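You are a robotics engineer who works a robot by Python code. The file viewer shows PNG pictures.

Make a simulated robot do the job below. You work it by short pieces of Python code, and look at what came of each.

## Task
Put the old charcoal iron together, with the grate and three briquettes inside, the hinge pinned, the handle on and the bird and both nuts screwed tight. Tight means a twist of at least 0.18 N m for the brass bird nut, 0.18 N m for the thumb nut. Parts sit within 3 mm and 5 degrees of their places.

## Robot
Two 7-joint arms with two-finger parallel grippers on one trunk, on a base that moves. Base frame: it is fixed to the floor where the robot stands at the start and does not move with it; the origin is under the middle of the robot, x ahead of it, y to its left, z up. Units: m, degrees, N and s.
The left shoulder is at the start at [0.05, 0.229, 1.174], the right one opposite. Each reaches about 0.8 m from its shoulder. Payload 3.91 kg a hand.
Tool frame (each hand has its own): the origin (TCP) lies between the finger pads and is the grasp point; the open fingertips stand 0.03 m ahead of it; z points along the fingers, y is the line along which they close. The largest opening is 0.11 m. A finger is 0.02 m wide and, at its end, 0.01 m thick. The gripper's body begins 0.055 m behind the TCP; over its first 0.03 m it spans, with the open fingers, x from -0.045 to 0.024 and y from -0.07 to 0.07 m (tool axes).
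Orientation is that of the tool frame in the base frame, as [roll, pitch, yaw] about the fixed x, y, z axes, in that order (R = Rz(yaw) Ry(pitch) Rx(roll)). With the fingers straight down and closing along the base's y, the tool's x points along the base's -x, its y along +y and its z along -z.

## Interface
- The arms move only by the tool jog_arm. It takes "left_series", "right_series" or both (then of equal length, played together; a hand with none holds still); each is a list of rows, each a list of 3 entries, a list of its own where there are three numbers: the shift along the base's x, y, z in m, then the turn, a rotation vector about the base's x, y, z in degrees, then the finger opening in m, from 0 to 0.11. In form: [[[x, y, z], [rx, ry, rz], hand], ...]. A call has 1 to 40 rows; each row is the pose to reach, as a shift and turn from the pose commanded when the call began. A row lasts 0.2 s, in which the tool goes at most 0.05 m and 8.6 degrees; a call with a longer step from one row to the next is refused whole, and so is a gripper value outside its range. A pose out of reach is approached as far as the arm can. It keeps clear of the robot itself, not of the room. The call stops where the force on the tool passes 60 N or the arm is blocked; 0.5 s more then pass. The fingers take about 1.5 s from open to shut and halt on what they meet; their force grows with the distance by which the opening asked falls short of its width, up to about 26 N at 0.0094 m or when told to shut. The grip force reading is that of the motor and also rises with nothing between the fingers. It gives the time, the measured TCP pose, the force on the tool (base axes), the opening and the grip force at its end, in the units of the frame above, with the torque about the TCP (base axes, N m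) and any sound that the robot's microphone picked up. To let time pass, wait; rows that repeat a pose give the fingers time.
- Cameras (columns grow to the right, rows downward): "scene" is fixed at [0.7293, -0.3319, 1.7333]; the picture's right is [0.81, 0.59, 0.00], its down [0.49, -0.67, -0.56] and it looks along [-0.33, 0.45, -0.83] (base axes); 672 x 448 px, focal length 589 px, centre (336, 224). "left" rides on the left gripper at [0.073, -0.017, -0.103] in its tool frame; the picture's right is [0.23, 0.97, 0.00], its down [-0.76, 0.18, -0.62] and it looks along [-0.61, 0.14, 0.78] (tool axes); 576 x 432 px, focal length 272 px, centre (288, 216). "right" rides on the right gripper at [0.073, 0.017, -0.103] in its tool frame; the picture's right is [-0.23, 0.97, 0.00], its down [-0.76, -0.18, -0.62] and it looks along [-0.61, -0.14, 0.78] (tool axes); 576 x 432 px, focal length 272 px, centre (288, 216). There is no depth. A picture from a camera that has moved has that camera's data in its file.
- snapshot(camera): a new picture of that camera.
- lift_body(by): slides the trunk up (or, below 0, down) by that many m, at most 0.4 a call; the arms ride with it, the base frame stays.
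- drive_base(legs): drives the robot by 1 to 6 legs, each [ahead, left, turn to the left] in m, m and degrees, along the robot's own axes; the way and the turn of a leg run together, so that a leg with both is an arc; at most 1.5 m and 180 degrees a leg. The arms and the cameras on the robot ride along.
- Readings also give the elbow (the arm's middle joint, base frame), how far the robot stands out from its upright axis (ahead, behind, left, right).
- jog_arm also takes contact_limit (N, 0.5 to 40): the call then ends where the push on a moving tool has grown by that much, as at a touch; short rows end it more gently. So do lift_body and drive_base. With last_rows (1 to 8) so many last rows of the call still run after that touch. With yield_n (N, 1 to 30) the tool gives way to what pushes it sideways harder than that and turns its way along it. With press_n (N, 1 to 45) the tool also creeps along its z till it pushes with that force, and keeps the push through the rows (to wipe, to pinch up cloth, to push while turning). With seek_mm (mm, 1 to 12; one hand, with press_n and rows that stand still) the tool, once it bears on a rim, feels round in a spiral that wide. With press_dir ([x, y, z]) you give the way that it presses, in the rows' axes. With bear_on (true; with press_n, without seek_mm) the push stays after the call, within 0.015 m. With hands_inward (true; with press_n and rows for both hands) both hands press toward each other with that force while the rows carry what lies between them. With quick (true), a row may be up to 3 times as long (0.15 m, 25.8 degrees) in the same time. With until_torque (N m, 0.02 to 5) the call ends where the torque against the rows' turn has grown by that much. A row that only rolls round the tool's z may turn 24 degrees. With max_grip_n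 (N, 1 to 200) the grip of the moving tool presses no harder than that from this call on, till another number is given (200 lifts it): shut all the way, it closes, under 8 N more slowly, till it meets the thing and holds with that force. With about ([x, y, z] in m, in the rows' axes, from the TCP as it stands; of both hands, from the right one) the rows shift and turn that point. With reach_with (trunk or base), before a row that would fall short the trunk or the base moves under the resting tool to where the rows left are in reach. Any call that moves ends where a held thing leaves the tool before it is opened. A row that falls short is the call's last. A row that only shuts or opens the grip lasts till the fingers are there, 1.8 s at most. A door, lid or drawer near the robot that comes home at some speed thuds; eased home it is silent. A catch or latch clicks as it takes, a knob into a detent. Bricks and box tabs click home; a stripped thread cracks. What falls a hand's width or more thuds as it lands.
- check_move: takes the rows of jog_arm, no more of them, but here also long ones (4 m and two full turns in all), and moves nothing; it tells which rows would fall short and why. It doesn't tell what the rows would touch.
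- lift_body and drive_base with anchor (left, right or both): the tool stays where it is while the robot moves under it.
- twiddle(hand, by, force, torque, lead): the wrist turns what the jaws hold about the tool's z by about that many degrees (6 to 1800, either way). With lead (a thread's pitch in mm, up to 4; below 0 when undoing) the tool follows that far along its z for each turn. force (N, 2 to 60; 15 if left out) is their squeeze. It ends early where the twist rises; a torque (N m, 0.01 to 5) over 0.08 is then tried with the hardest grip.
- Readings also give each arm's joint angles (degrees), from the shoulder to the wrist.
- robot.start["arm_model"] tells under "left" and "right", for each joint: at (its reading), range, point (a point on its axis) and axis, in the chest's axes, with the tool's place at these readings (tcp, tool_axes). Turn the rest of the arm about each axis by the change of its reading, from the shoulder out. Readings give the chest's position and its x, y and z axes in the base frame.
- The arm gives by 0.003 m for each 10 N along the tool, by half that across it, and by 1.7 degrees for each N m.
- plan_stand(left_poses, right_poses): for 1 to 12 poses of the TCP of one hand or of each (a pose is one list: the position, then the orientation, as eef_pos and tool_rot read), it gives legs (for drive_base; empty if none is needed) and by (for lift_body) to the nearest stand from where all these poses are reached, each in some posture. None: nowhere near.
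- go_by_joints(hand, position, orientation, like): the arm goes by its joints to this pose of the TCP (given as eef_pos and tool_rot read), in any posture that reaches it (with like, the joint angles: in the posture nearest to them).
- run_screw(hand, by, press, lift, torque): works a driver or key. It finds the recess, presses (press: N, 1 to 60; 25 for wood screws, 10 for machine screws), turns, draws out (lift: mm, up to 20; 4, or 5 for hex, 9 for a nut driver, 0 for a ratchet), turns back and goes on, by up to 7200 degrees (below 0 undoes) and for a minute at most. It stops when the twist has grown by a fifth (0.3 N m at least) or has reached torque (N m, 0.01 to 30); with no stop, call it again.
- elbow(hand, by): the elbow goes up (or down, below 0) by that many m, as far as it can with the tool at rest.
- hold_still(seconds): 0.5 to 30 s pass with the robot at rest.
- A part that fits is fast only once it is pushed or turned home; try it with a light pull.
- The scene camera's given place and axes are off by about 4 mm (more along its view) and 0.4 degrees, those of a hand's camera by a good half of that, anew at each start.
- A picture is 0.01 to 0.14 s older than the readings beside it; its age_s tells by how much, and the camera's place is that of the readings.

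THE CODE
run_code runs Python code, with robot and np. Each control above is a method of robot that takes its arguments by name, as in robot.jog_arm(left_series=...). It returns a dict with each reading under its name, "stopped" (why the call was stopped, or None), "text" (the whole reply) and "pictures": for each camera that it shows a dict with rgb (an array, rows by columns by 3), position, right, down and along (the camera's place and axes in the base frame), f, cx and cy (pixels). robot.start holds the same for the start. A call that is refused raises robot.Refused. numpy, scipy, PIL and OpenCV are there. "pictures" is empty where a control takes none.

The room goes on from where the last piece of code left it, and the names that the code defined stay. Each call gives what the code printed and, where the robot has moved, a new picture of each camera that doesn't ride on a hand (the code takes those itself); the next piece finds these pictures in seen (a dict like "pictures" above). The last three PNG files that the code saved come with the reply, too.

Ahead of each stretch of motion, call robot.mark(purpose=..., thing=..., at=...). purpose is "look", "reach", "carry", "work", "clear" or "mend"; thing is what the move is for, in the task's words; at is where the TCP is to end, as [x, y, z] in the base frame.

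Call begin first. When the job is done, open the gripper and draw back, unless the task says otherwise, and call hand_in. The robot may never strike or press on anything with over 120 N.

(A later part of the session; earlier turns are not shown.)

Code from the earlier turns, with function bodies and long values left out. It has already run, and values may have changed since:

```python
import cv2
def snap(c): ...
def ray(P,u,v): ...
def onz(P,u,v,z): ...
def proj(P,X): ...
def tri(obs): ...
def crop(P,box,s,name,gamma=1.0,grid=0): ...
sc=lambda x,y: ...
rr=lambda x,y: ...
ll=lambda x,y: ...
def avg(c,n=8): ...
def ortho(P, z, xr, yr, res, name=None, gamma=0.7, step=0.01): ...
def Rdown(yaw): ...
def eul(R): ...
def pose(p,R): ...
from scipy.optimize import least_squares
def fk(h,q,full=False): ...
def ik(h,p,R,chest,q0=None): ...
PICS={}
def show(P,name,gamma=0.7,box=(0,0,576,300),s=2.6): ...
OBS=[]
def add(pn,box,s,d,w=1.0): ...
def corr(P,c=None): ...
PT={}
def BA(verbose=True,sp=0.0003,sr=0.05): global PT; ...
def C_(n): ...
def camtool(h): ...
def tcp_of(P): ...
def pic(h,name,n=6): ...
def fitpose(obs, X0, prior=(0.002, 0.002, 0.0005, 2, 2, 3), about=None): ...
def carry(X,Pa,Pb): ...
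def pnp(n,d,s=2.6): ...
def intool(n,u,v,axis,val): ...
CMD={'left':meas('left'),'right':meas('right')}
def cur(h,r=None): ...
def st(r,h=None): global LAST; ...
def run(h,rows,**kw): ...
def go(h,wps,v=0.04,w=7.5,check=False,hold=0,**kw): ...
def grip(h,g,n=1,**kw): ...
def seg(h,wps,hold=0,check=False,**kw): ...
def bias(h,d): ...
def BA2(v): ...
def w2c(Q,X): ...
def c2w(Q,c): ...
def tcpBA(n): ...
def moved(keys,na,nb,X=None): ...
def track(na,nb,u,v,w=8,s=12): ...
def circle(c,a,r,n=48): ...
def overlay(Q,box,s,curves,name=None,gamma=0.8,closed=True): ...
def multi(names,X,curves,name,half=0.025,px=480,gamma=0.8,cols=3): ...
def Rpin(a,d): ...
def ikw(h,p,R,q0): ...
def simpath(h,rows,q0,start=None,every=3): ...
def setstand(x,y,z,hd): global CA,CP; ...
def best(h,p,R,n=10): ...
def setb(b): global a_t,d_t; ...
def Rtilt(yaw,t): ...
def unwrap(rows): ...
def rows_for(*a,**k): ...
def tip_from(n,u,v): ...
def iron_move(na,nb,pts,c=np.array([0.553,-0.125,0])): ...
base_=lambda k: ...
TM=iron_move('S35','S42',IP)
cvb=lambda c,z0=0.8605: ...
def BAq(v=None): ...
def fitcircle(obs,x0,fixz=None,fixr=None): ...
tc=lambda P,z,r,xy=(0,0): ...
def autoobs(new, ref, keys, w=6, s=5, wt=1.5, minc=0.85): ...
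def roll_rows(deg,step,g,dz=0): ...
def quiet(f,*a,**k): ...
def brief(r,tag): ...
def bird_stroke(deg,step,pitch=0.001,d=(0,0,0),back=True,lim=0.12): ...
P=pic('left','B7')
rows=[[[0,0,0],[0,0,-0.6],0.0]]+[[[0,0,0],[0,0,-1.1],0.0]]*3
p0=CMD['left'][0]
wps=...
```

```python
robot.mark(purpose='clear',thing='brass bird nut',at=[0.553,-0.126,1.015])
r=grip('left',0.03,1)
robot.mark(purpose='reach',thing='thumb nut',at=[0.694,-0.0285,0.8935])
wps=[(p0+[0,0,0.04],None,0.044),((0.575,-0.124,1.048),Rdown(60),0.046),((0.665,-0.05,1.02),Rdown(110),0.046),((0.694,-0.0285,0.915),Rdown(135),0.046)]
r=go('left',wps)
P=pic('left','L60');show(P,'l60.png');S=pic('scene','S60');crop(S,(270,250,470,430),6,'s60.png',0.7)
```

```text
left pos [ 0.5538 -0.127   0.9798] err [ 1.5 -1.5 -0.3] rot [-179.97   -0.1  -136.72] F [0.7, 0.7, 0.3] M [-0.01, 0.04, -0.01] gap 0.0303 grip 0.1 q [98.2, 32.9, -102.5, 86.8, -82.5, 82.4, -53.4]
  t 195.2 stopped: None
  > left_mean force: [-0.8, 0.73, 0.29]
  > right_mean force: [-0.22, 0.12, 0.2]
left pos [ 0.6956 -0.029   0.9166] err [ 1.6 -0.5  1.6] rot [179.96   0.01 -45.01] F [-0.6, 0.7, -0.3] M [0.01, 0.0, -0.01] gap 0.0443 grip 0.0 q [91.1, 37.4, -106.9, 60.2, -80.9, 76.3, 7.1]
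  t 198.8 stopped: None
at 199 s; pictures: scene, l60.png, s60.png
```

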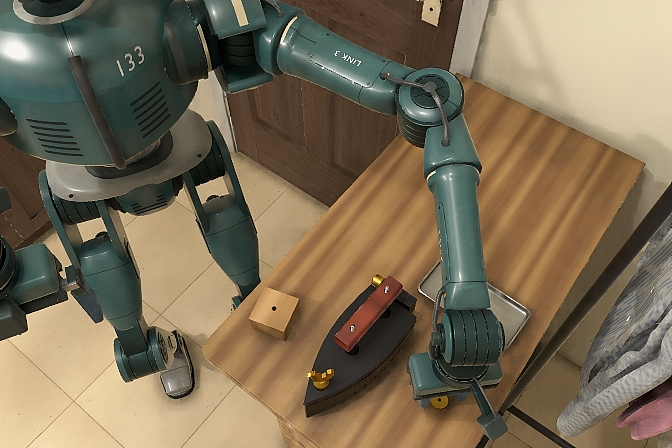

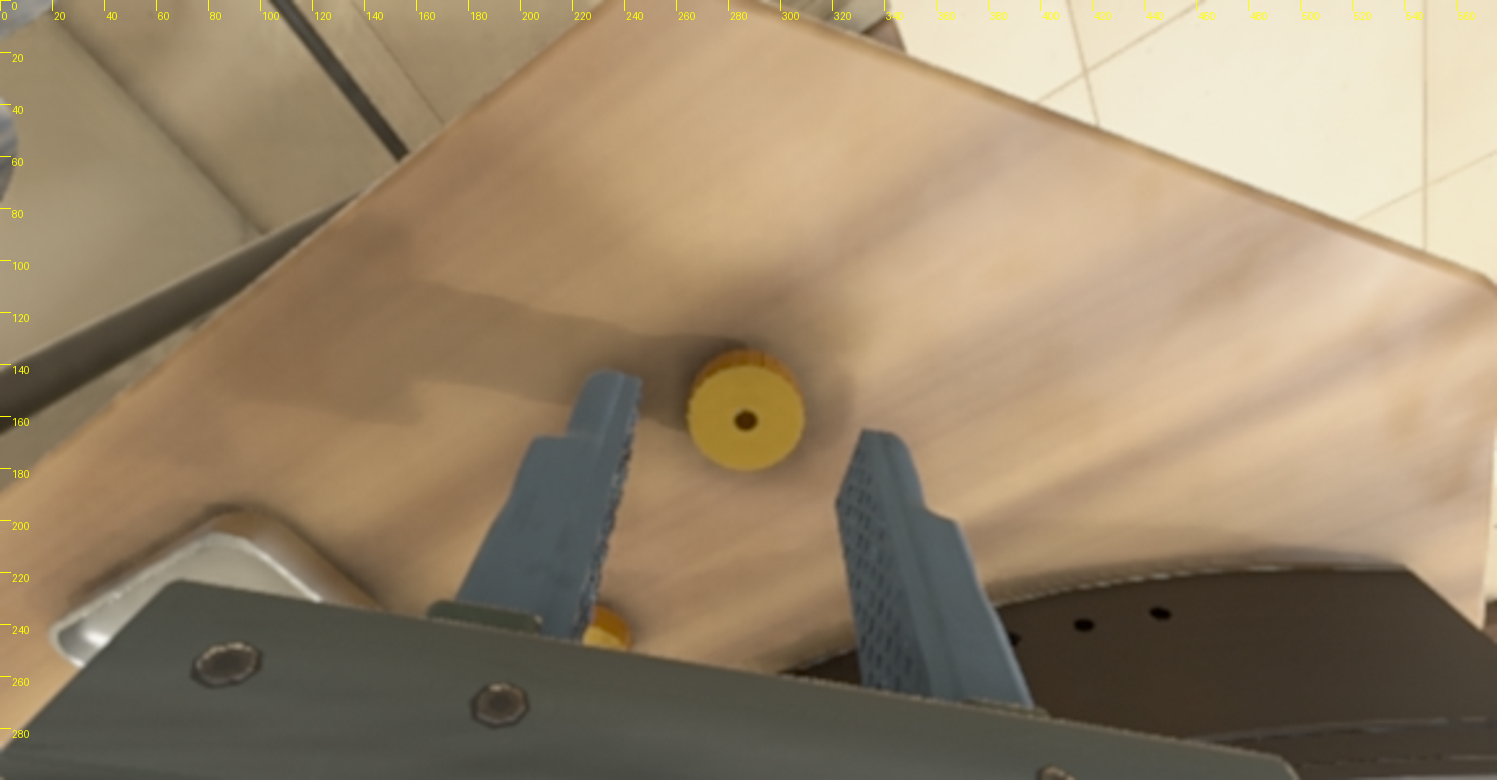

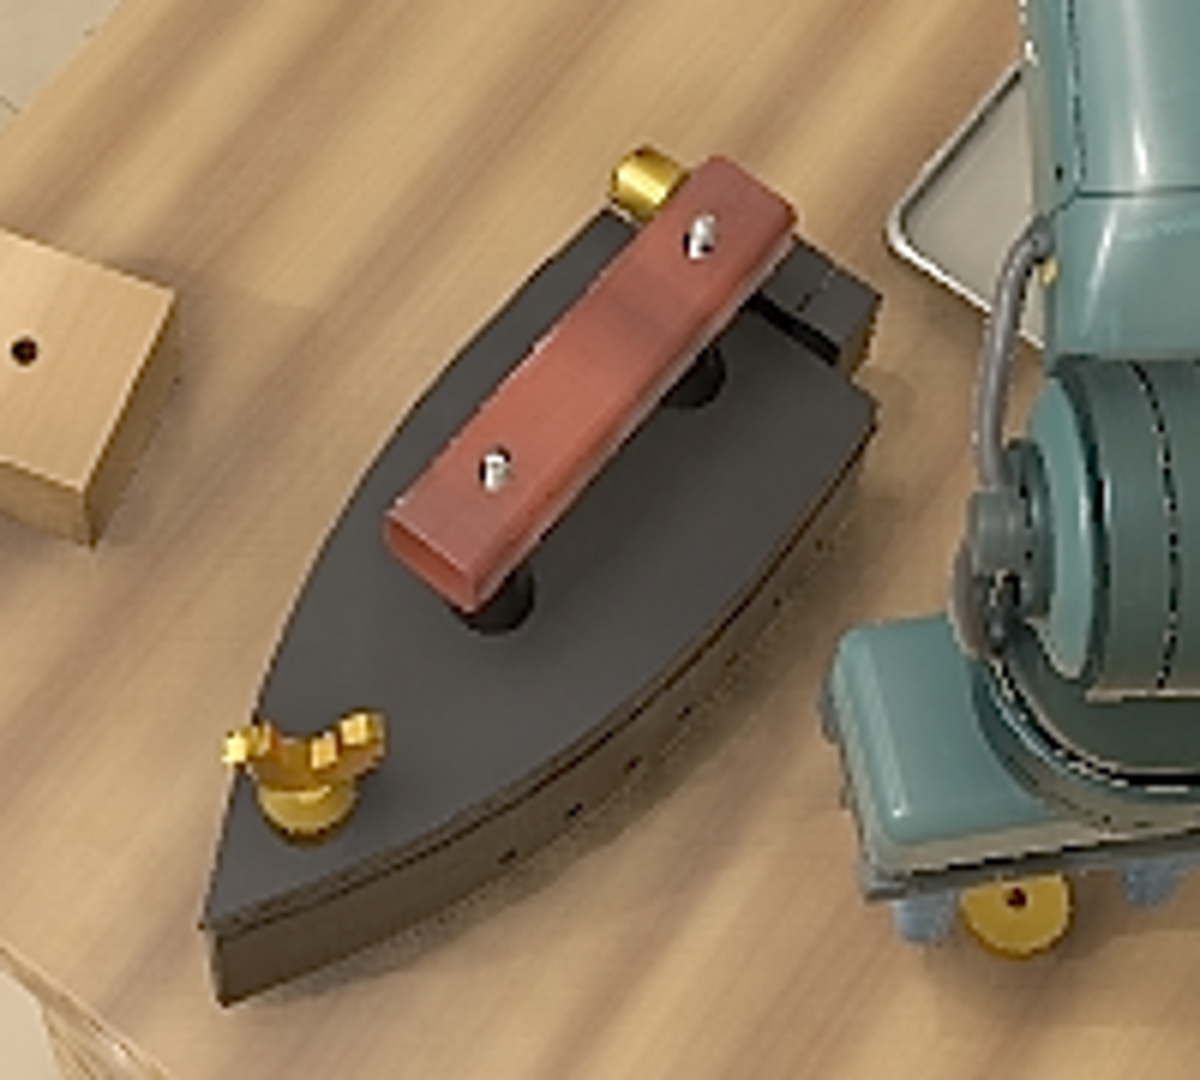

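```python
def hole(n,u,v,w=7):
    A=PICS[n]['rgb'].astype(float);g=A[...,0]+A[...,1]
    u=int(u);v=int(v);W=g[v-w:v+w+1,u-w:u+w+1];bg=np.median(np.r_[W[0],W[-1],W[:,0],W[:,-1]]);lo=np.percentile(W,12)
    m=np.clip((bg-W)/(bg-lo)*1.6-0.3,0,1);V,U=np.mgrid[v-w:v+w+1,u-w:u+w+1]
    return (m*U).sum()/m.sum()+.5,(m*V).sum()/m.sum()+.5,2*np.sqrt(m.sum()/np.pi)
h=hole('L60',746/2.6,420/2.6);print(h)
for z in (0.041,0.0424,0.044): print(intool('L60',h[0],h[1],2,z))
print(P['tp'],onz(corr(P),h[0],h[1],0.8726))
overlay(corr(P),(250,120,330,195),14,[tc(P,0.0424,0.013),tc(P,0.0424,0.0025),tc(P,0.0494,0.013)],'o.png',1.0)
Q=PICS['B7'];overlay(corr(Q),(250,120,330,195),14,[tc(Q,0.050,0.009),tc(Q,0.042,0.009)],'o2.png',0.7)
S=PICS['S60'];overlay(C_('S60'),(335,275,405,345),14,[circle(TM(PT['S1']),[0,0,1],0.0025),circle(TM(PT['S2']),[0,0,1],0.0025)],'o3.png',0.8)
print(TM(PT['S1']),TM(PT['S2']),PT['S1n'],PT['S2n'])
print(sorted(set((o[0],o[1]) for o in OBS if o[1] in('S1n','S2n','studn'))))
```

```text
(np.float64(287.03917462678766), np.float64(161.85109780481721), np.float64(8.295986177292573))
[-0.0002  0.0005  0.041 ]
[-0.0009  0.0007  0.0424]
[-0.0017  0.0009  0.044 ]
[ 0.6956 -0.029   0.9166] [ 0.6938 -0.0284  0.8726]
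[ 0.5576 -0.0594  1.0093] [0.5632 0.0153 1.0081] [ 0.5579 -0.0594  1.0101] [0.5635 0.0143 1.0109]
[('L46', 'S1n'), ('L47', 'S1n'), ('L47', 'S2n'), ('L48', 'S1n'), ('L48', 'S2n'), ('L52', 'S1n'), ('L52', 'studn'), ('S42', 'S1n'), ('S42', 'S2n'), ('S42', 'studn')]
at 199 s; pictures: o.png, o2.png, o3.png
```

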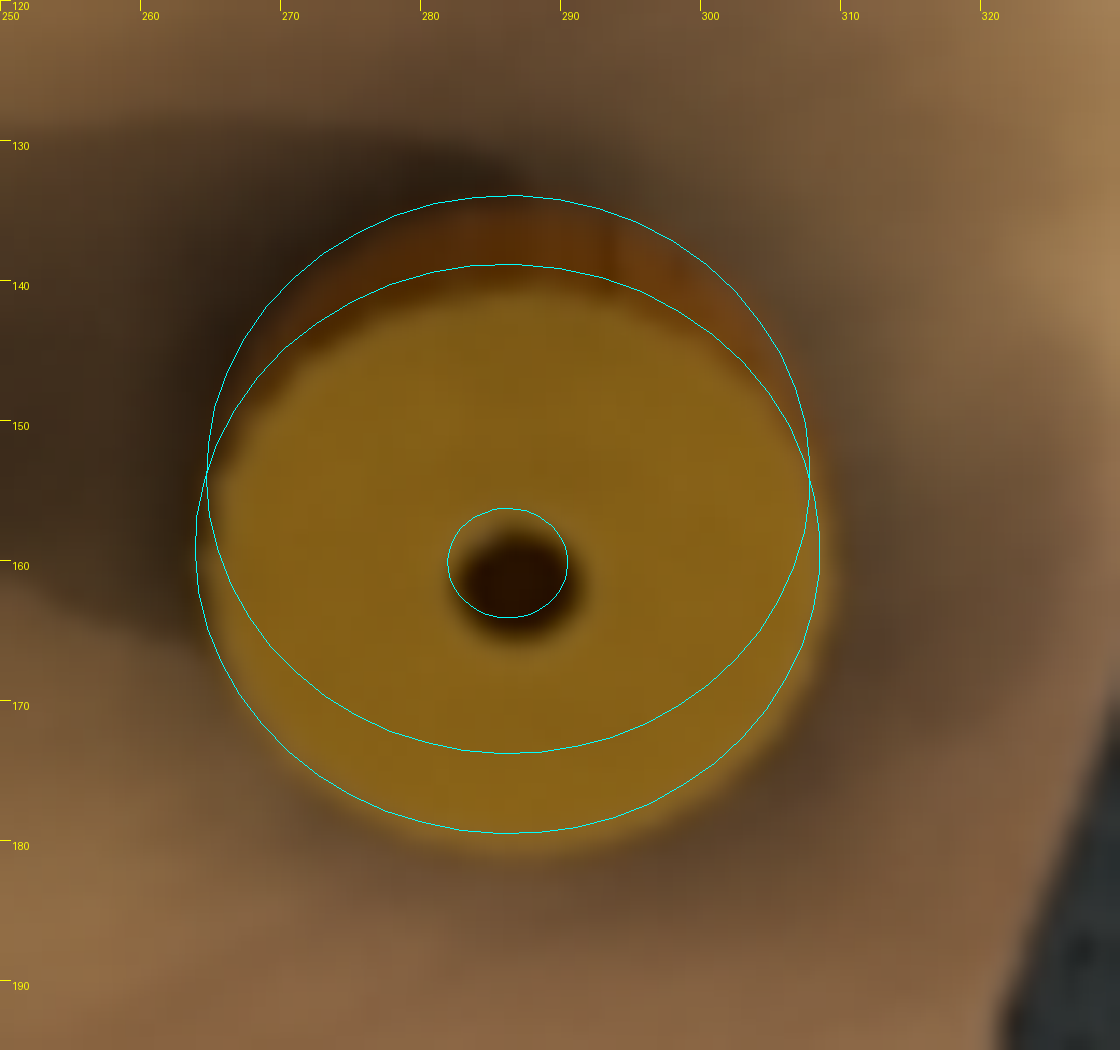

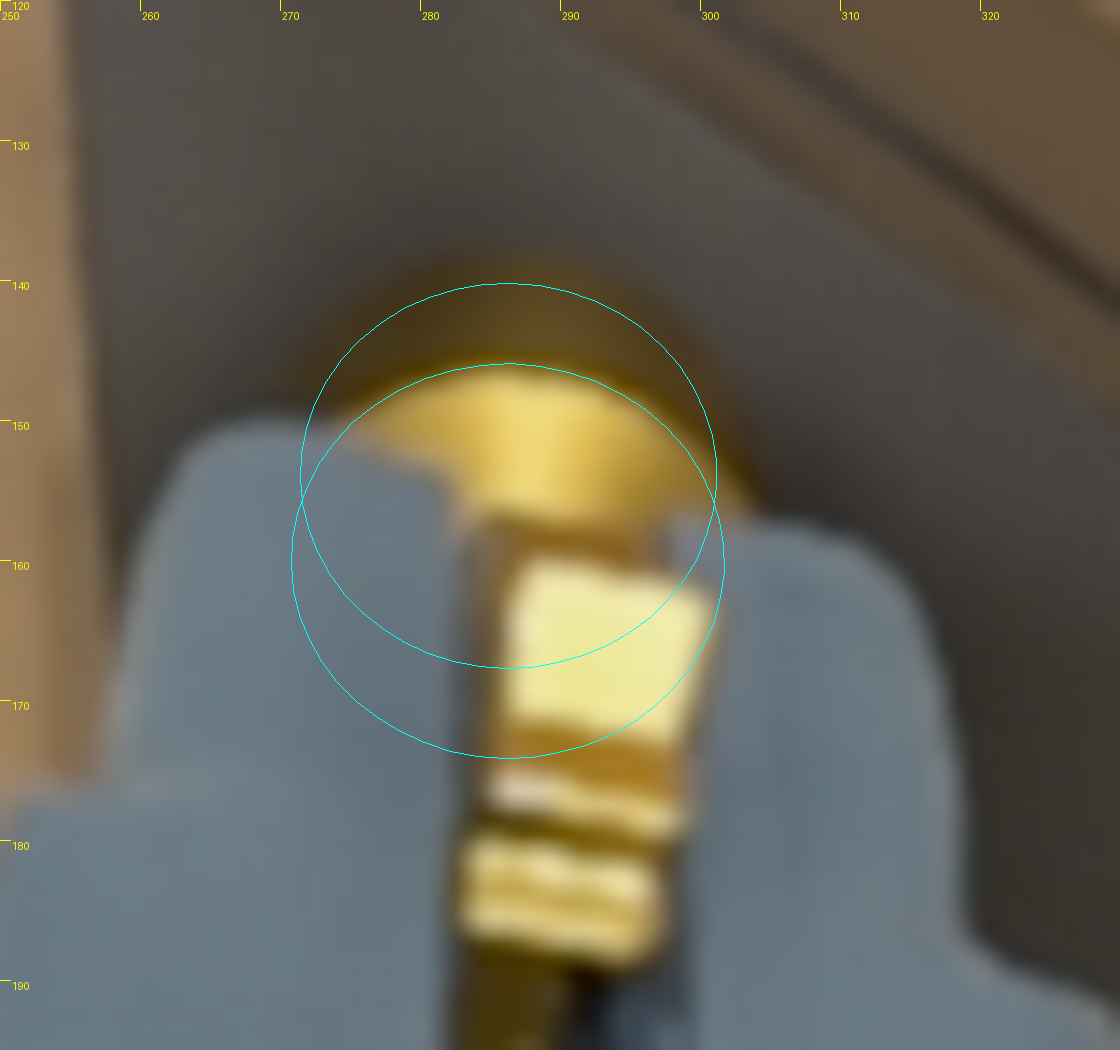

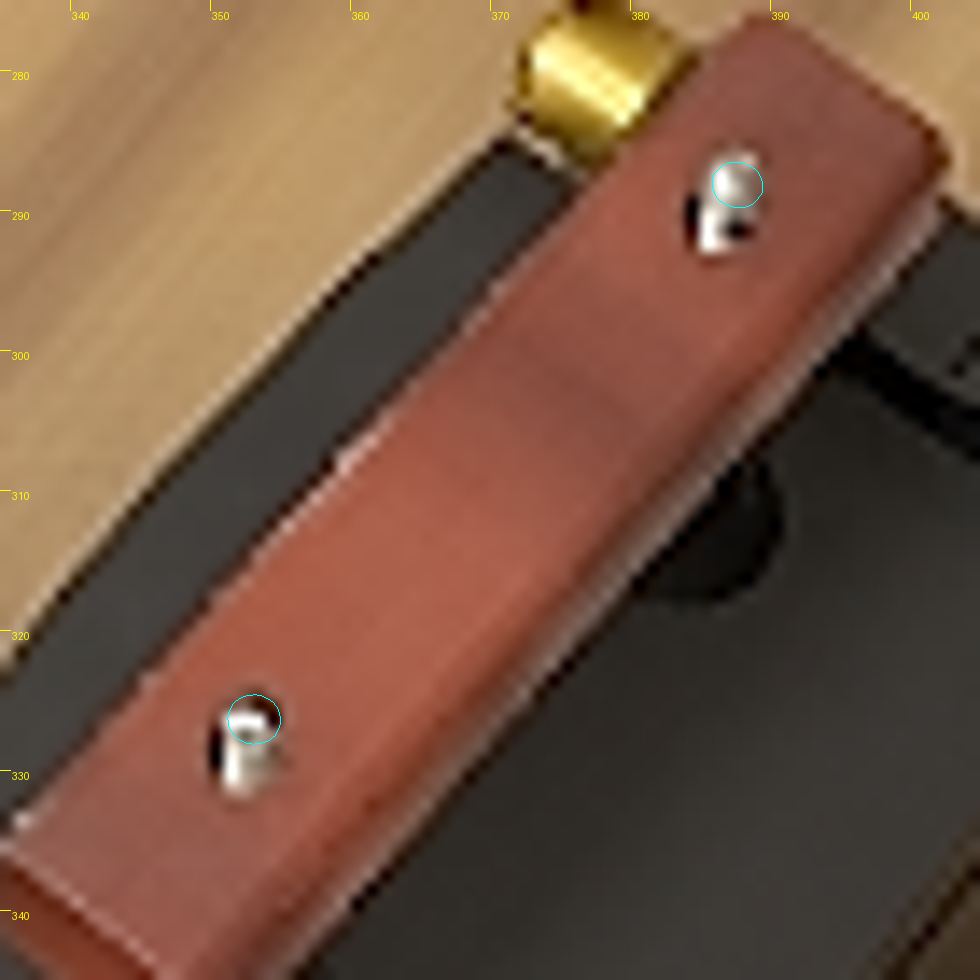

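```python
bias('left',[0.0012,-0.0002,0.0003])
r=go('left',[((0.694,-0.0285,0.8938),None)],v=0.012)
P=pic('left','L61')
u,v=proj(corr(P),P['tp']+P['tR'].apply([0,0,0.0212]));h=hole('L61',u,v,8);print(u,v,h)
for z in (0.020,0.0212,0.0224): print(intool('L61',h[0],h[1],2,z))
overlay(corr(P),(230,130,340,220),11,[tc(P,0.0212,0.013),tc(P,0.0212,0.0025),tc(P,0.0292,0.013)],'o.png',0.8)
```

```text
left pos [ 0.6949 -0.0284  0.8952] err [0.9 0.1 1.4] rot [179.83  -0.13 -45.07] F [0.5, -0.6, -0.2] M [-0.02, 0.01, -0.02] gap 0.0443 grip 0.0 q [88.9, 36.8, -107.0, 59.3, -81.4, 74.2, 6.8]
  t 199.7 stopped: None
286.11477134020083 179.0378209209637 (np.float64(285.13497643513875), np.float64(179.38285111144899), np.float64(9.051804236963042))
[ 0.0004 -0.0006  0.02  ]
[-0.0003 -0.0005  0.0212]
[-0.001  -0.0003  0.0224]
at 200 s; pictures: scene, o.png
```

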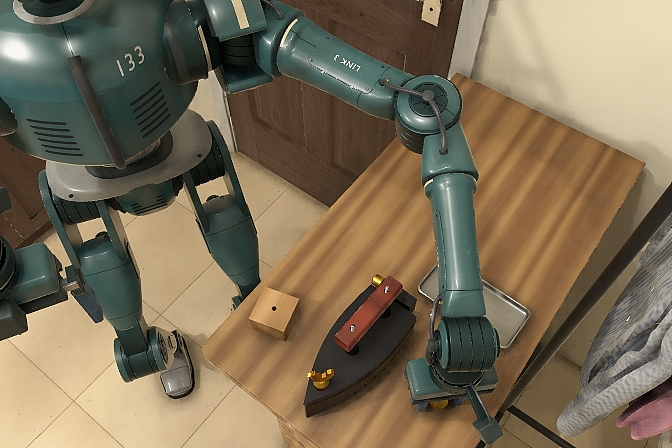

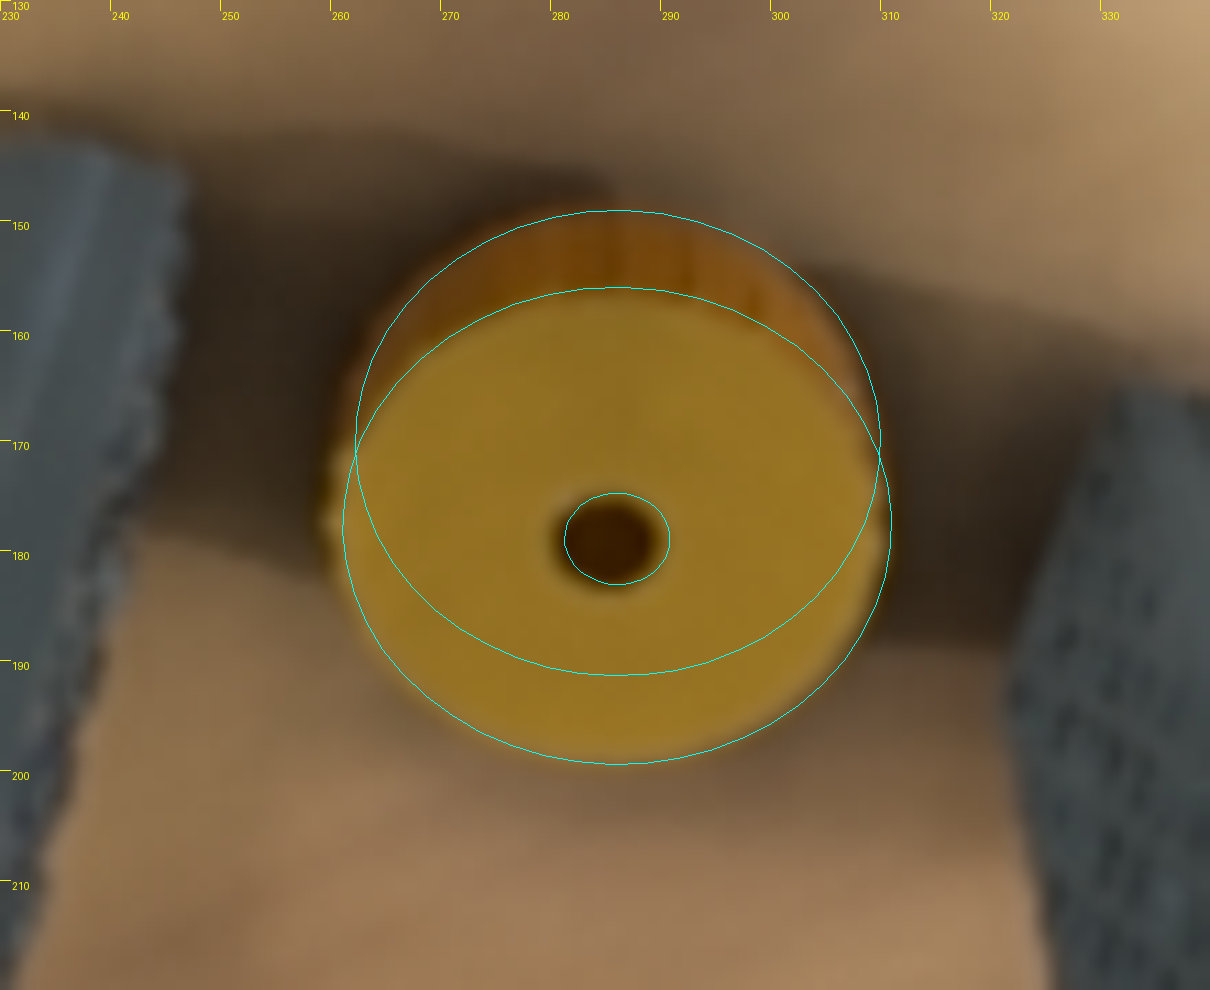

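```python
r=grip('left',0.0,2)
P=pic('left','L62');h=hole('L62',286,179,8);print(h,intool('L62',h[0],h[1],2,0.0212))
assert r['left_gripper_force']>20 and 0.022<r['left_finger_gap']<0.028
robot.mark(purpose='carry',thing='thumb nut',at=[0.5577,-0.0593,1.042])
r=go('left',[((0.694,-0.0285,0.92),None),((0.665,-0.036,1.03),Rdown(158)),((0.60,-0.051,1.078),Rdown(180)),((0.5577,-0.0593,1.076),Rdown(190))])
P=pic('left','L63');show(P,'l63.png');h=hole('L63',286,179,8);print(h,intool('L63',h[0],h[1],2,0.0212))
overlay(corr(P),(250,115,330,185),14,[tc(P,0.0665,0.0025),tc(P,0.078,0.0025)],'o.png',0.8)
```

```text
left pos [ 0.695  -0.0282  0.8951] err [1.  0.3 1.3] rot [179.84  -0.12 -45.06] F [-0.2, -0.2, 0.5] M [0.0, -0.02, 0.01] gap 0.0245 grip 26.2 q [88.9, 36.8, -107.0, 59.3, -81.4, 74.2, 6.9]
  t 200.7 stopped: None
  > left_mean force: [0.07, -0.29, 0.27]
  > right_mean force: [-0.02, 0.2, -0.02]
(np.float64(285.66656305459287), np.float64(179.37172620666996), np.float64(9.10350859718182)) [-0.0002 -0.0002  0.0212]
left pos [ 0.5573 -0.0598  1.0745] err [-0.4 -0.5 -1.5] rot [179.9    0.19  10.07] F [-0.2, -0.4, -0.3] M [-0.01, -0.02, 0.01] gap 0.0245 grip 25.5 q [114.2, 43.2, -107.1, 94.4, -72.5, 88.6, 89.0]
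  t 203.2 stopped: None
(np.float64(285.6828228969557), np.float64(179.3576474653119), np.float64(8.989661845730273)) [-0.0002 -0.0002  0.0212]
at 203 s; pictures: scene, l63.png, o.png
```

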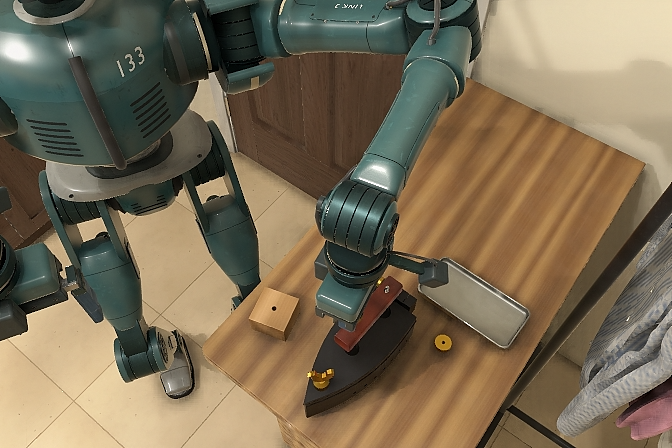

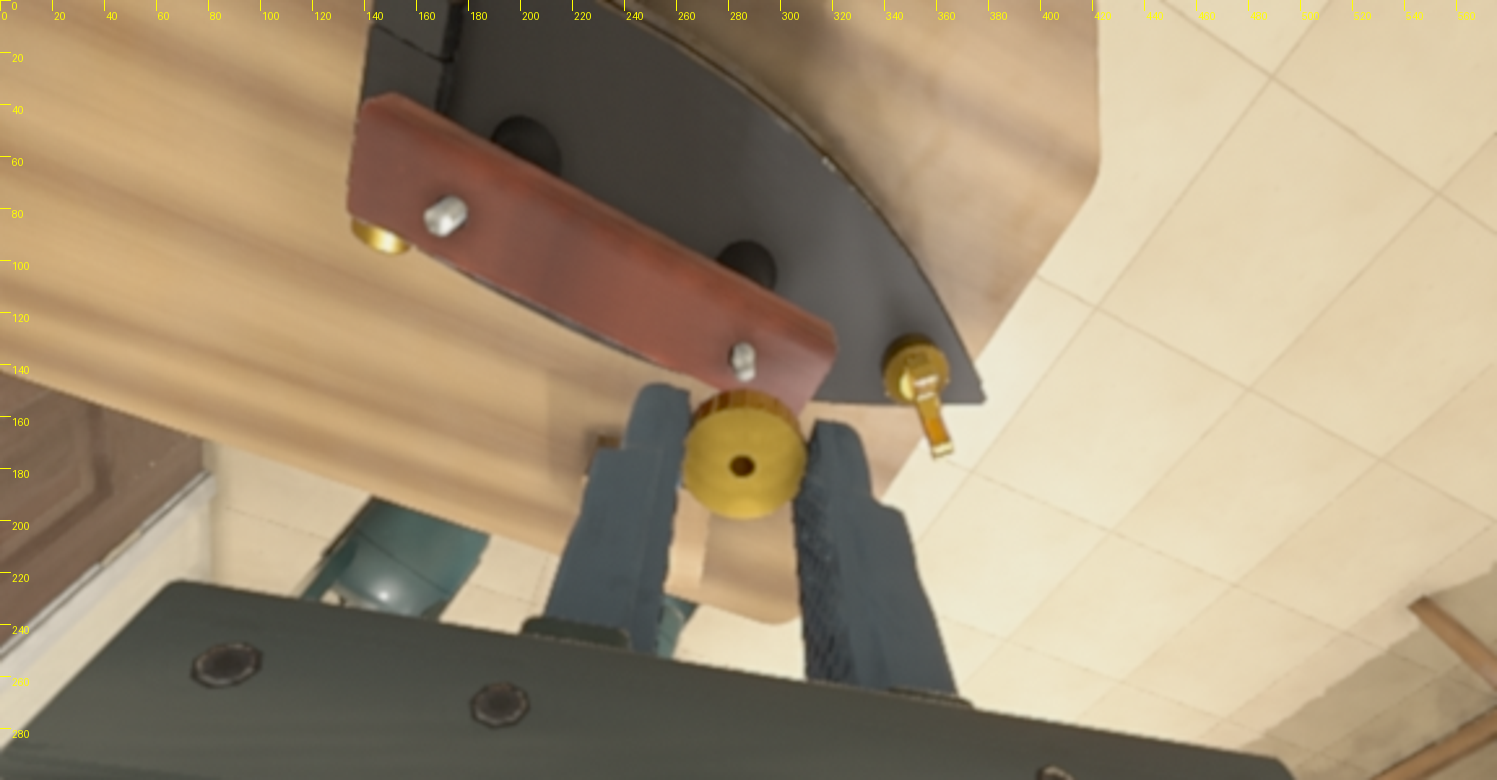

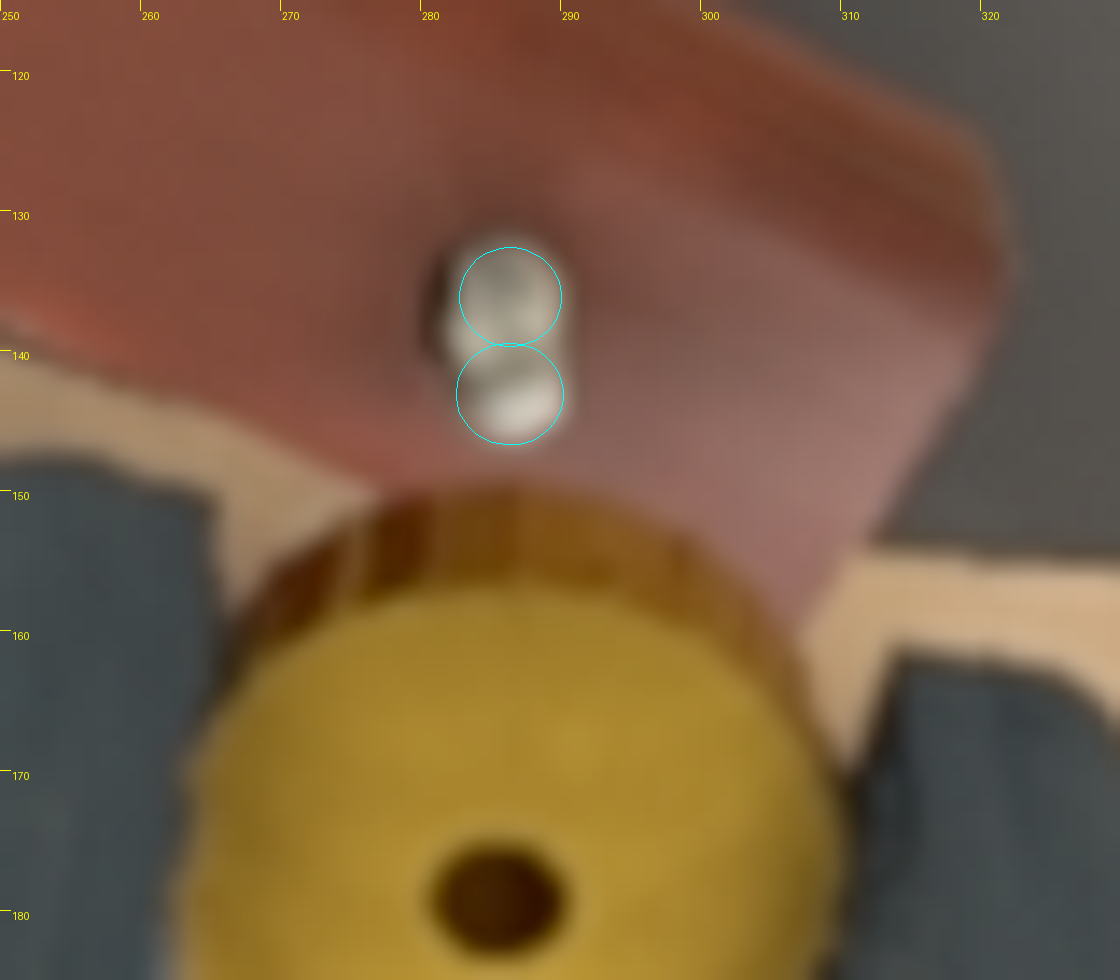

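```python
r=go('left',[((0.5577,-0.0593,1.046),None)],v=0.015)
P=pic('left','L64');show(P,'l64.png')
def atpose(n,p):
    Q=corr(PICS[n]);Q['position']=Q['position']+(np.array(p)-PICS[n]['tp']);return Q
def relpose(ref,pref,new,pnew,feats,w=7,s=6):
    Qa=atpose(ref,pref);Qb=atpose(new,pnew);g=lambda P:cv2.cvtColor(P['rgb'].astype(np.float32),cv2.COLOR_RGB2GRAY);A,B=g(Qa),g(Qb);k=8;obs=[]
    for (ua,va,z) in feats:
        X=onz(Qa,ua,va,z);u,v=proj(Qb,X)
        if not(w+1<u<575-w and w+1<v<300): continue
        o=(np.arange((2*w)*k)+.5)/k-w;U,V=np.meshgrid(u+o,v+o)
        D=Qb['along']+Qb['right']*((U-Qb['cx'])/Qb['f'])[...,None]+Qb['down']*((V-Qb['cy'])/Qb['f'])[...,None]
        Xw=Qb['position']+D*((X[2]-Qb['position'][2])/D[...,2])[...,None];uv=(proj(Qa,Xw)-.5).astype(np.float32)
        T=cv2.remap(A,uv[...,0],uv[...,1],cv2.INTER_CUBIC,borderMode=cv2.BORDER_REPLICATE)
        o=(np.arange(2*(w+s)*k)+.5)/k-w-s;U,V=np.meshgrid(u+o-.5,v+o-.5);I=cv2.remap(B,U.astype(np.float32),V.astype(np.float32),cv2.INTER_CUBIC,borderMode=cv2.BORDER_REPLICATE)
        m=cv2.matchTemplate(I,T,cv2.TM_CCOEFF_NORMED);_,mx,_,(x,y)=cv2.minMaxLoc(m)
        print('   ',X,round(x/k-s,2),round(y/k-s,2),round(mx,2))
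        if mx>0.88: obs.append((X,u+x/k-s,v+y/k-s))
    def f(d):
        Q=dict(Qb);Q['position']=Qb['position']+d
        return np.r_[np.ravel([proj(Q,X)-[u,v] for X,u,v in obs]),d*100]
    s_=least_squares(f,np.zeros(3),x_scale=0.001,loss='soft_l1',f_scale=0.3);print('off mm',(s_.x*1000).round(2),s_.fun.round(1));return s_.x
F63=[(441/2.6,222/2.6,1.008),(392/2.6,95/2.6,0.985),(352/2.6,212/2.6,0.996),(983/2.6,400/2.6,0.9297),(941/2.6,450/2.6,0.973),(915/2.6,345/2.6,0.933),(745/2.6,245/2.6,0.9297),(520/2.6,120/2.6,0.9297)]
d=relpose('L63',(0.5577,-0.0593,1.076),'L64',(0.5577,-0.0593,1.046),F63)
```

```text
left pos [ 0.5586 -0.0601  1.0454] err [ 0.9 -0.8 -0.6] rot [179.99   0.12   9.97] F [0.9, -0.1, 0.1] M [0.0, 0.0, 0.02] gap 0.0245 grip 25.9 q [111.3, 43.7, -108.2, 95.6, -75.0, 85.6, 89.5]
  t 204.2 stopped: None
    [0.5625 0.016  1.008 ] 0.0 2.5 0.84
    [0.577  0.0365 0.985 ] 1.5 2.0 0.99
    [0.552  0.0388 0.996 ] 0.38 -2.5 0.91
    [ 0.5509 -0.1607  0.9297] -0.88 0.62 0.99
    [ 0.5435 -0.1357  0.973 ] -0.38 1.25 0.98
    [ 0.56   -0.1242  0.933 ] 0.0 1.38 0.96
    [ 0.566  -0.0557  0.9297] -0.38 1.12 1.0
    [0.5717 0.02   0.9297] 0.25 1.75 0.99
off mm [0.88 0.27 0.18] [-0.9  0.1  0.3  4.2  0.5  0.2 -0.  -0.4 -0.3 -0.4  0.2  0.  -0.  -0.3  0.1  0.   0. ]
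at 204 s; pictures: scene, l64.png
```

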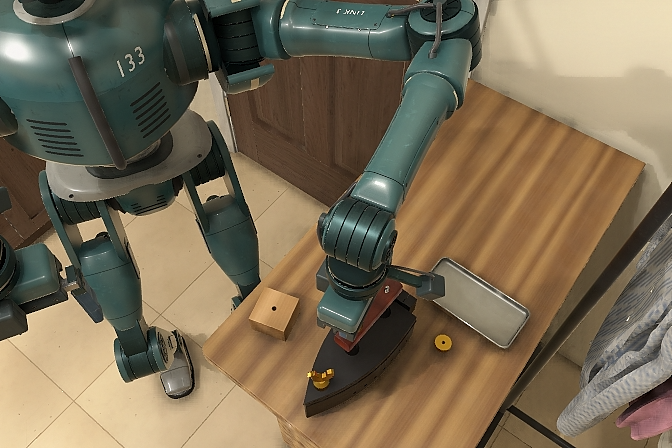

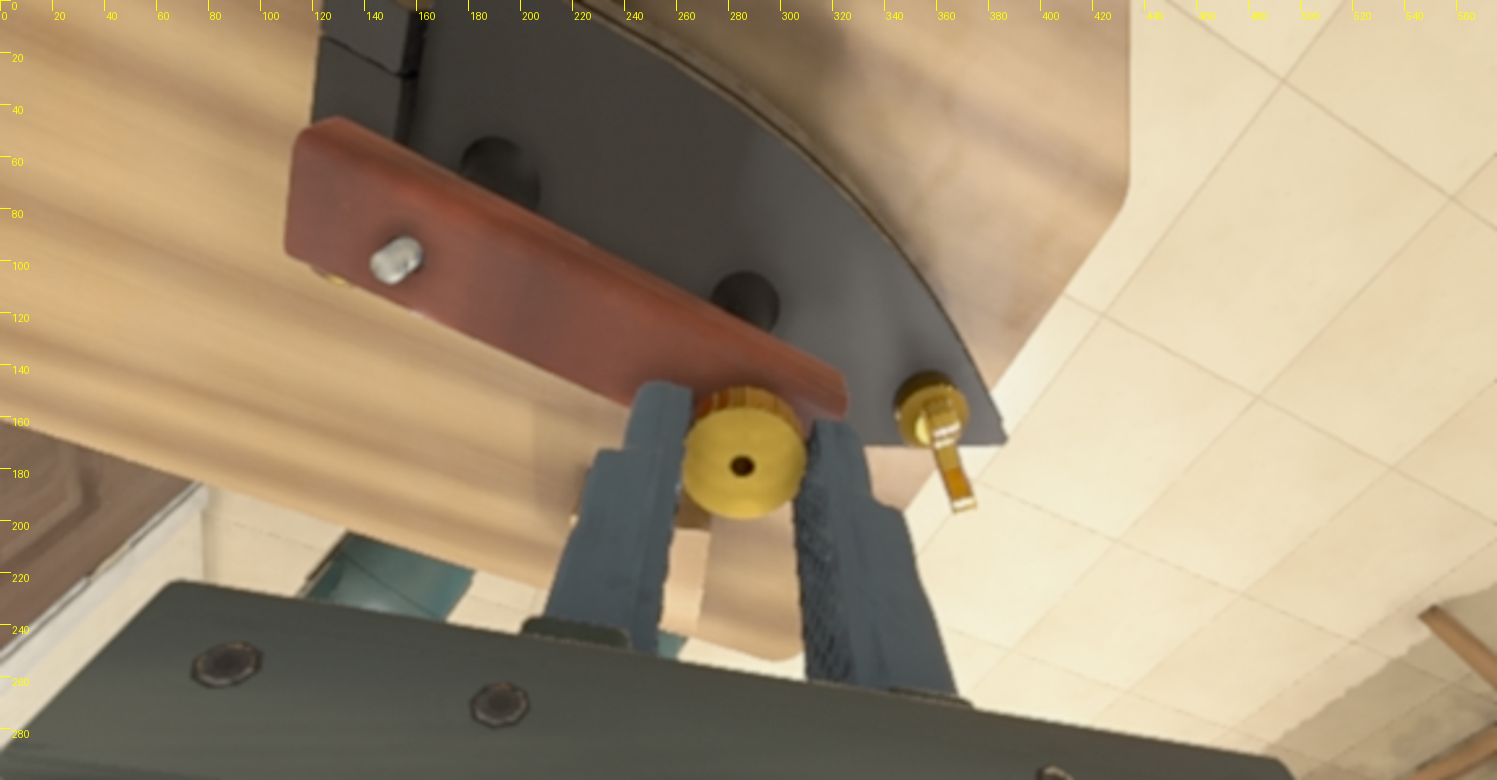

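```python
rows=[[[-0.0007,-0.0002,-0.0012*i],[0,0,0],0.0] for i in range(1,13)]
r=run('left',rows,contact_limit=3)
P=pic('left','L65');h=hole('L65',286,179,8);print(h,intool('L65',h[0],h[1],2,0.0212))
F63.pop(2)
zc=CMD['left'][0][2];print(zc)
d=relpose('L63',(0.5577,-0.0593,1.076),'L65',(0.5577,-0.0593,zc),F63)
crop(P,(220,110,380,230),8,'l65.png',0.8)
```

```text
left pos [ 0.5569 -0.0588  1.0434] err [-0.1  0.7  0. ] rot [179.87   0.16   9.96] F [0.8, 0.3, 0.5] M [-0.02, 0.0, 0.0] gap 0.0245 grip 25.4 q [111.2, 43.7, -108.2, 95.8, -75.1, 85.4, 89.6]
  t 205.5 stopped: stopped in row 4 (left hand): the force on the tool changed by as much as was asked; the commanded pose now lies on the row's line, as far along as the tool got
(np.float64(285.6719984403032), np.float64(179.3645918673225), np.float64(8.898848846432877)) [-0.0002 -0.0002  0.0212]
1.0434477943940217
    [0.5625 0.016  1.008 ] 1.12 0.88 0.9
    [0.577  0.0365 0.985 ] 3.12 0.75 0.98
    [ 0.5509 -0.1607  0.9297] -0.88 -0.25 0.99
    [ 0.5435 -0.1357  0.973 ] -0.38 0.0 0.99
    [ 0.56   -0.1242  0.933 ] -0.25 0.5 0.97
    [ 0.566  -0.0557  0.9297] -0.12 0.25 1.0
    [0.5717 0.02   0.9297] 1.0 1.0 0.99
off mm [0.62 0.34 1.27] [ 0.5 -0.2 -1.3  0.5  0.4  0.2 -0.1 -0.2 -0.1 -0.4  0.2  0.2 -0.1 -0.1  0.1  0.   0.1]
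at 206 s; pictures: scene, l65.png
```

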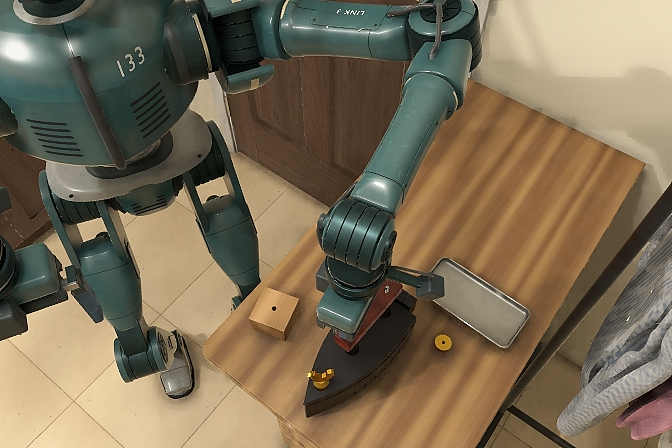

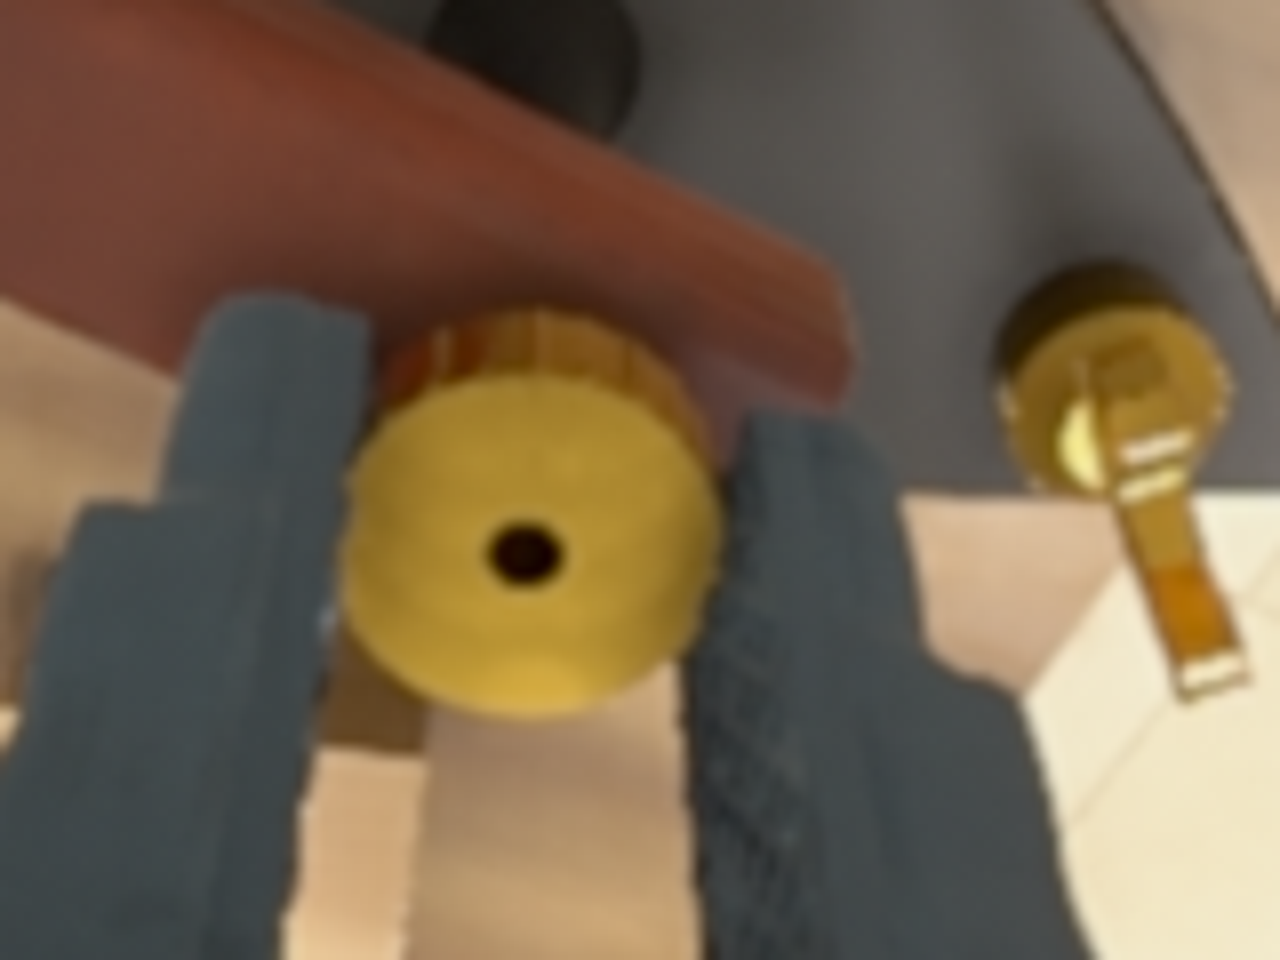

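```python
r=run('left',[[[0.0006,-0.0002,0],[0,0,0],0.0]]+[[[0.0006,-0.0002,-0.0012*i],[0,0,0],0.0] for i in range(1,10)],contact_limit=3)
P=pic('left','L66');h=hole('L66',286,179,8);print(h,intool('L66',h[0],h[1],2,0.0212))
zc=CMD['left'][0][2];print(zc)
d=relpose('L63',(0.5577,-0.0593,1.076),'L66',(0.5577,-0.0593,zc),F63)
```

```text
left pos [ 0.5574 -0.0585  1.0392] err [-0.2  1.2  0. ] rot [179.97   0.08   9.96] F [-0.2, 0.8, -1.2] M [0.03, -0.04, -0.02] gap 0.0245 grip 25.2 q [110.7, 43.7, -108.3, 95.8, -75.5, 84.9, 89.7]
  t 207.3 stopped: stopped in row 7 (left hand): the force on the tool changed by as much as was asked; the commanded pose now lies on the row's line, as far along as the tool got
(np.float64(285.6667449359757), np.float64(179.39381463740435), np.float64(8.938200829887812)) [-0.0003 -0.0002  0.0212]
1.039209499270261
    [0.5625 0.016  1.008 ] -0.25 0.75 0.81
    [0.577  0.0365 0.985 ] 1.62 1.0 0.99
    [ 0.5509 -0.1607  0.9297] -1.25 0.0 1.0
    [ 0.5435 -0.1357  0.973 ] -0.88 0.38 0.99
    [ 0.56   -0.1242  0.933 ] -0.5 0.88 0.97
    [ 0.566  -0.0557  0.9297] -0.88 0.5 0.99
    [0.5717 0.02   0.9297] -0.5 0.88 0.99
off mm [ 0.74 -0.11  0.83] [-1.1  0.3  0.4  0.2 -0.1 -0.3 -0.3 -0.6  0.4  0.   0.5  0.   0.1 -0.   0.1]
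at 207 s; pictures: scene
```

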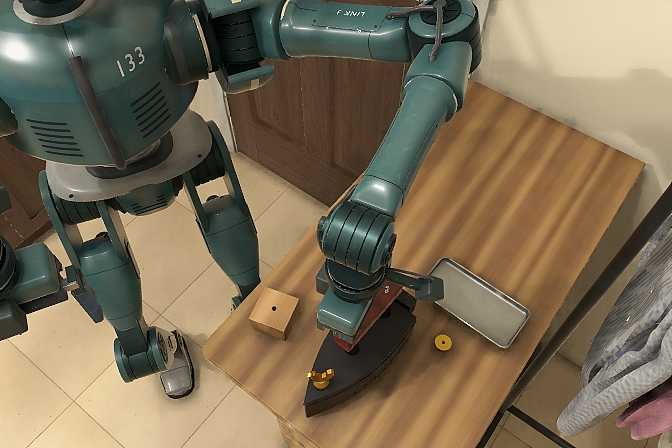

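```python
robot.mark(purpose='work',thing='thumb nut',at=[0.5577,-0.0593,1.033])
r=run('left',roll_rows(-230,16,0.0),press_n=4,until_torque=0.15)
P=pic('left','L67');h=hole('L67',286,179,8);print(h,intool('L67',h[0],h[1],2,0.0212))
show(P,'l67.png');print(r['left_eef_pos'])
```

```text
left pos [ 0.5572 -0.0589  1.0353] err [-0.4  0.8 -3.9] rot [179.83  -0.12 140.16] F [-1.6, 6.4, 4.2] M [0.0, 0.03, 0.06] gap 0.0227 grip 26.0 q [98.0, 45.1, -91.5, 95.9, -83.9, 93.8, -138.4]
  t 210.8 stopped: None
(np.float64(285.613461304189), np.float64(179.9319381841597), np.float64(9.149259231498306)) [-0.0006 -0.0001  0.0212]
[0.5564, -0.0585, 1.0346]
at 211 s; pictures: scene, l67.png
```

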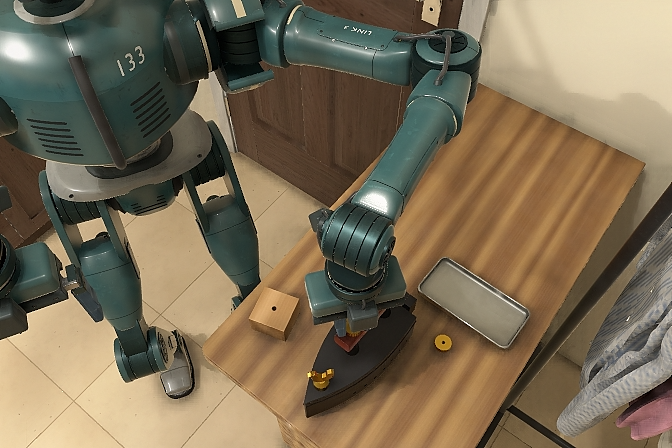

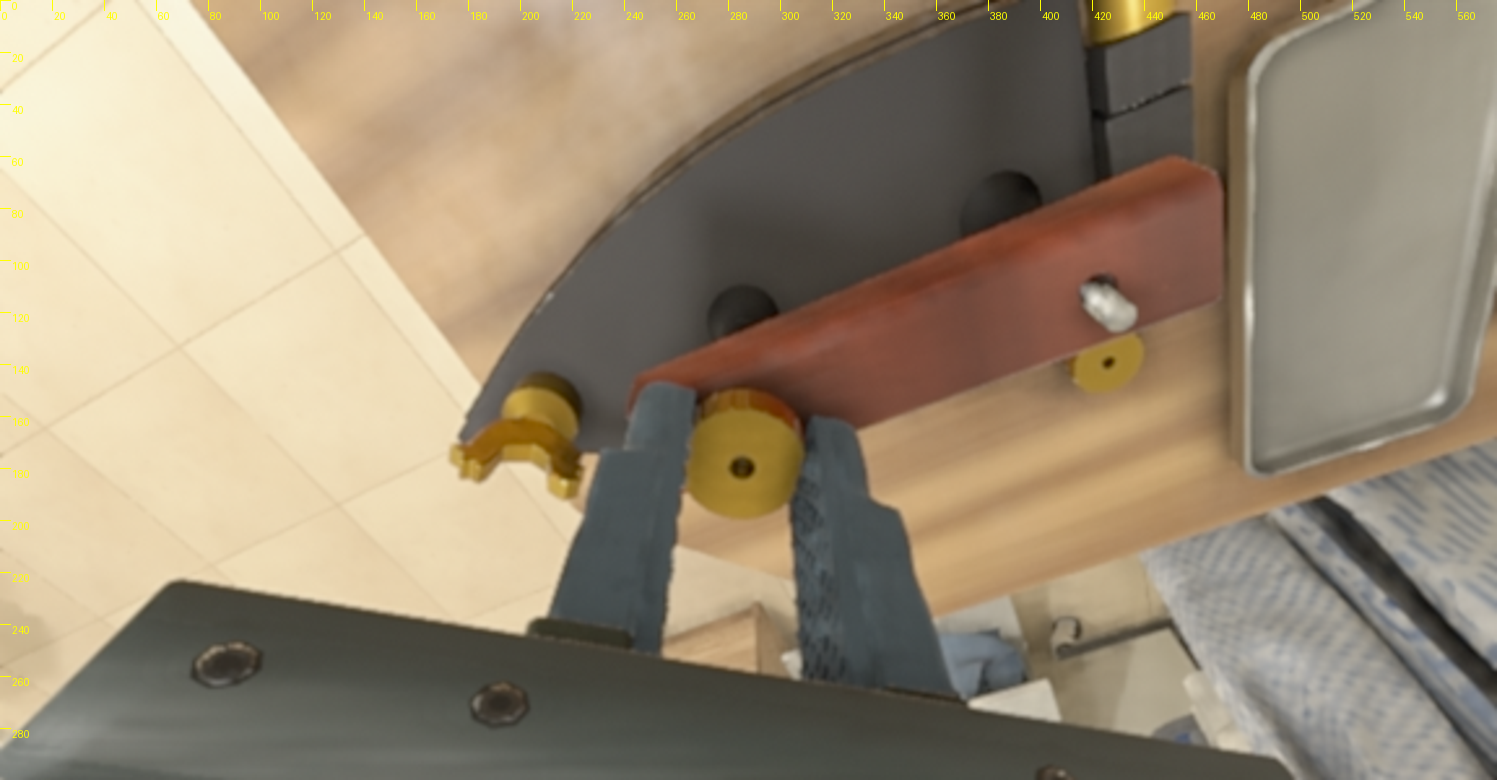

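```python
r=run('left',[[[-0.0002,0.0008,0.0014],[0,0,0],0.0]]+[[[-0.0002,0.0008,0.0028],[0,0,0],0.0]]*3)
print(r['left_eef_pos'])
```

```text
left pos [ 0.5572 -0.0589  1.0353] err [-0.2 -0.  -6.7] rot [179.78  -0.18 140.11] F [1.6, 5.1, -1.3] M [-0.04, 0.03, 0.01] gap 0.0227 grip 26.8 q [98.1, 45.1, -91.5, 96.0, -83.9, 94.0, -138.3]
  t 211.7 stopped: None
  > left_mean force: [2.06, 4.23, -1.51]
  > right_mean force: [-0.27, -0.14, -0.3]
[0.5564, -0.0585, 1.0346]
at 212 s; pictures: scene
```

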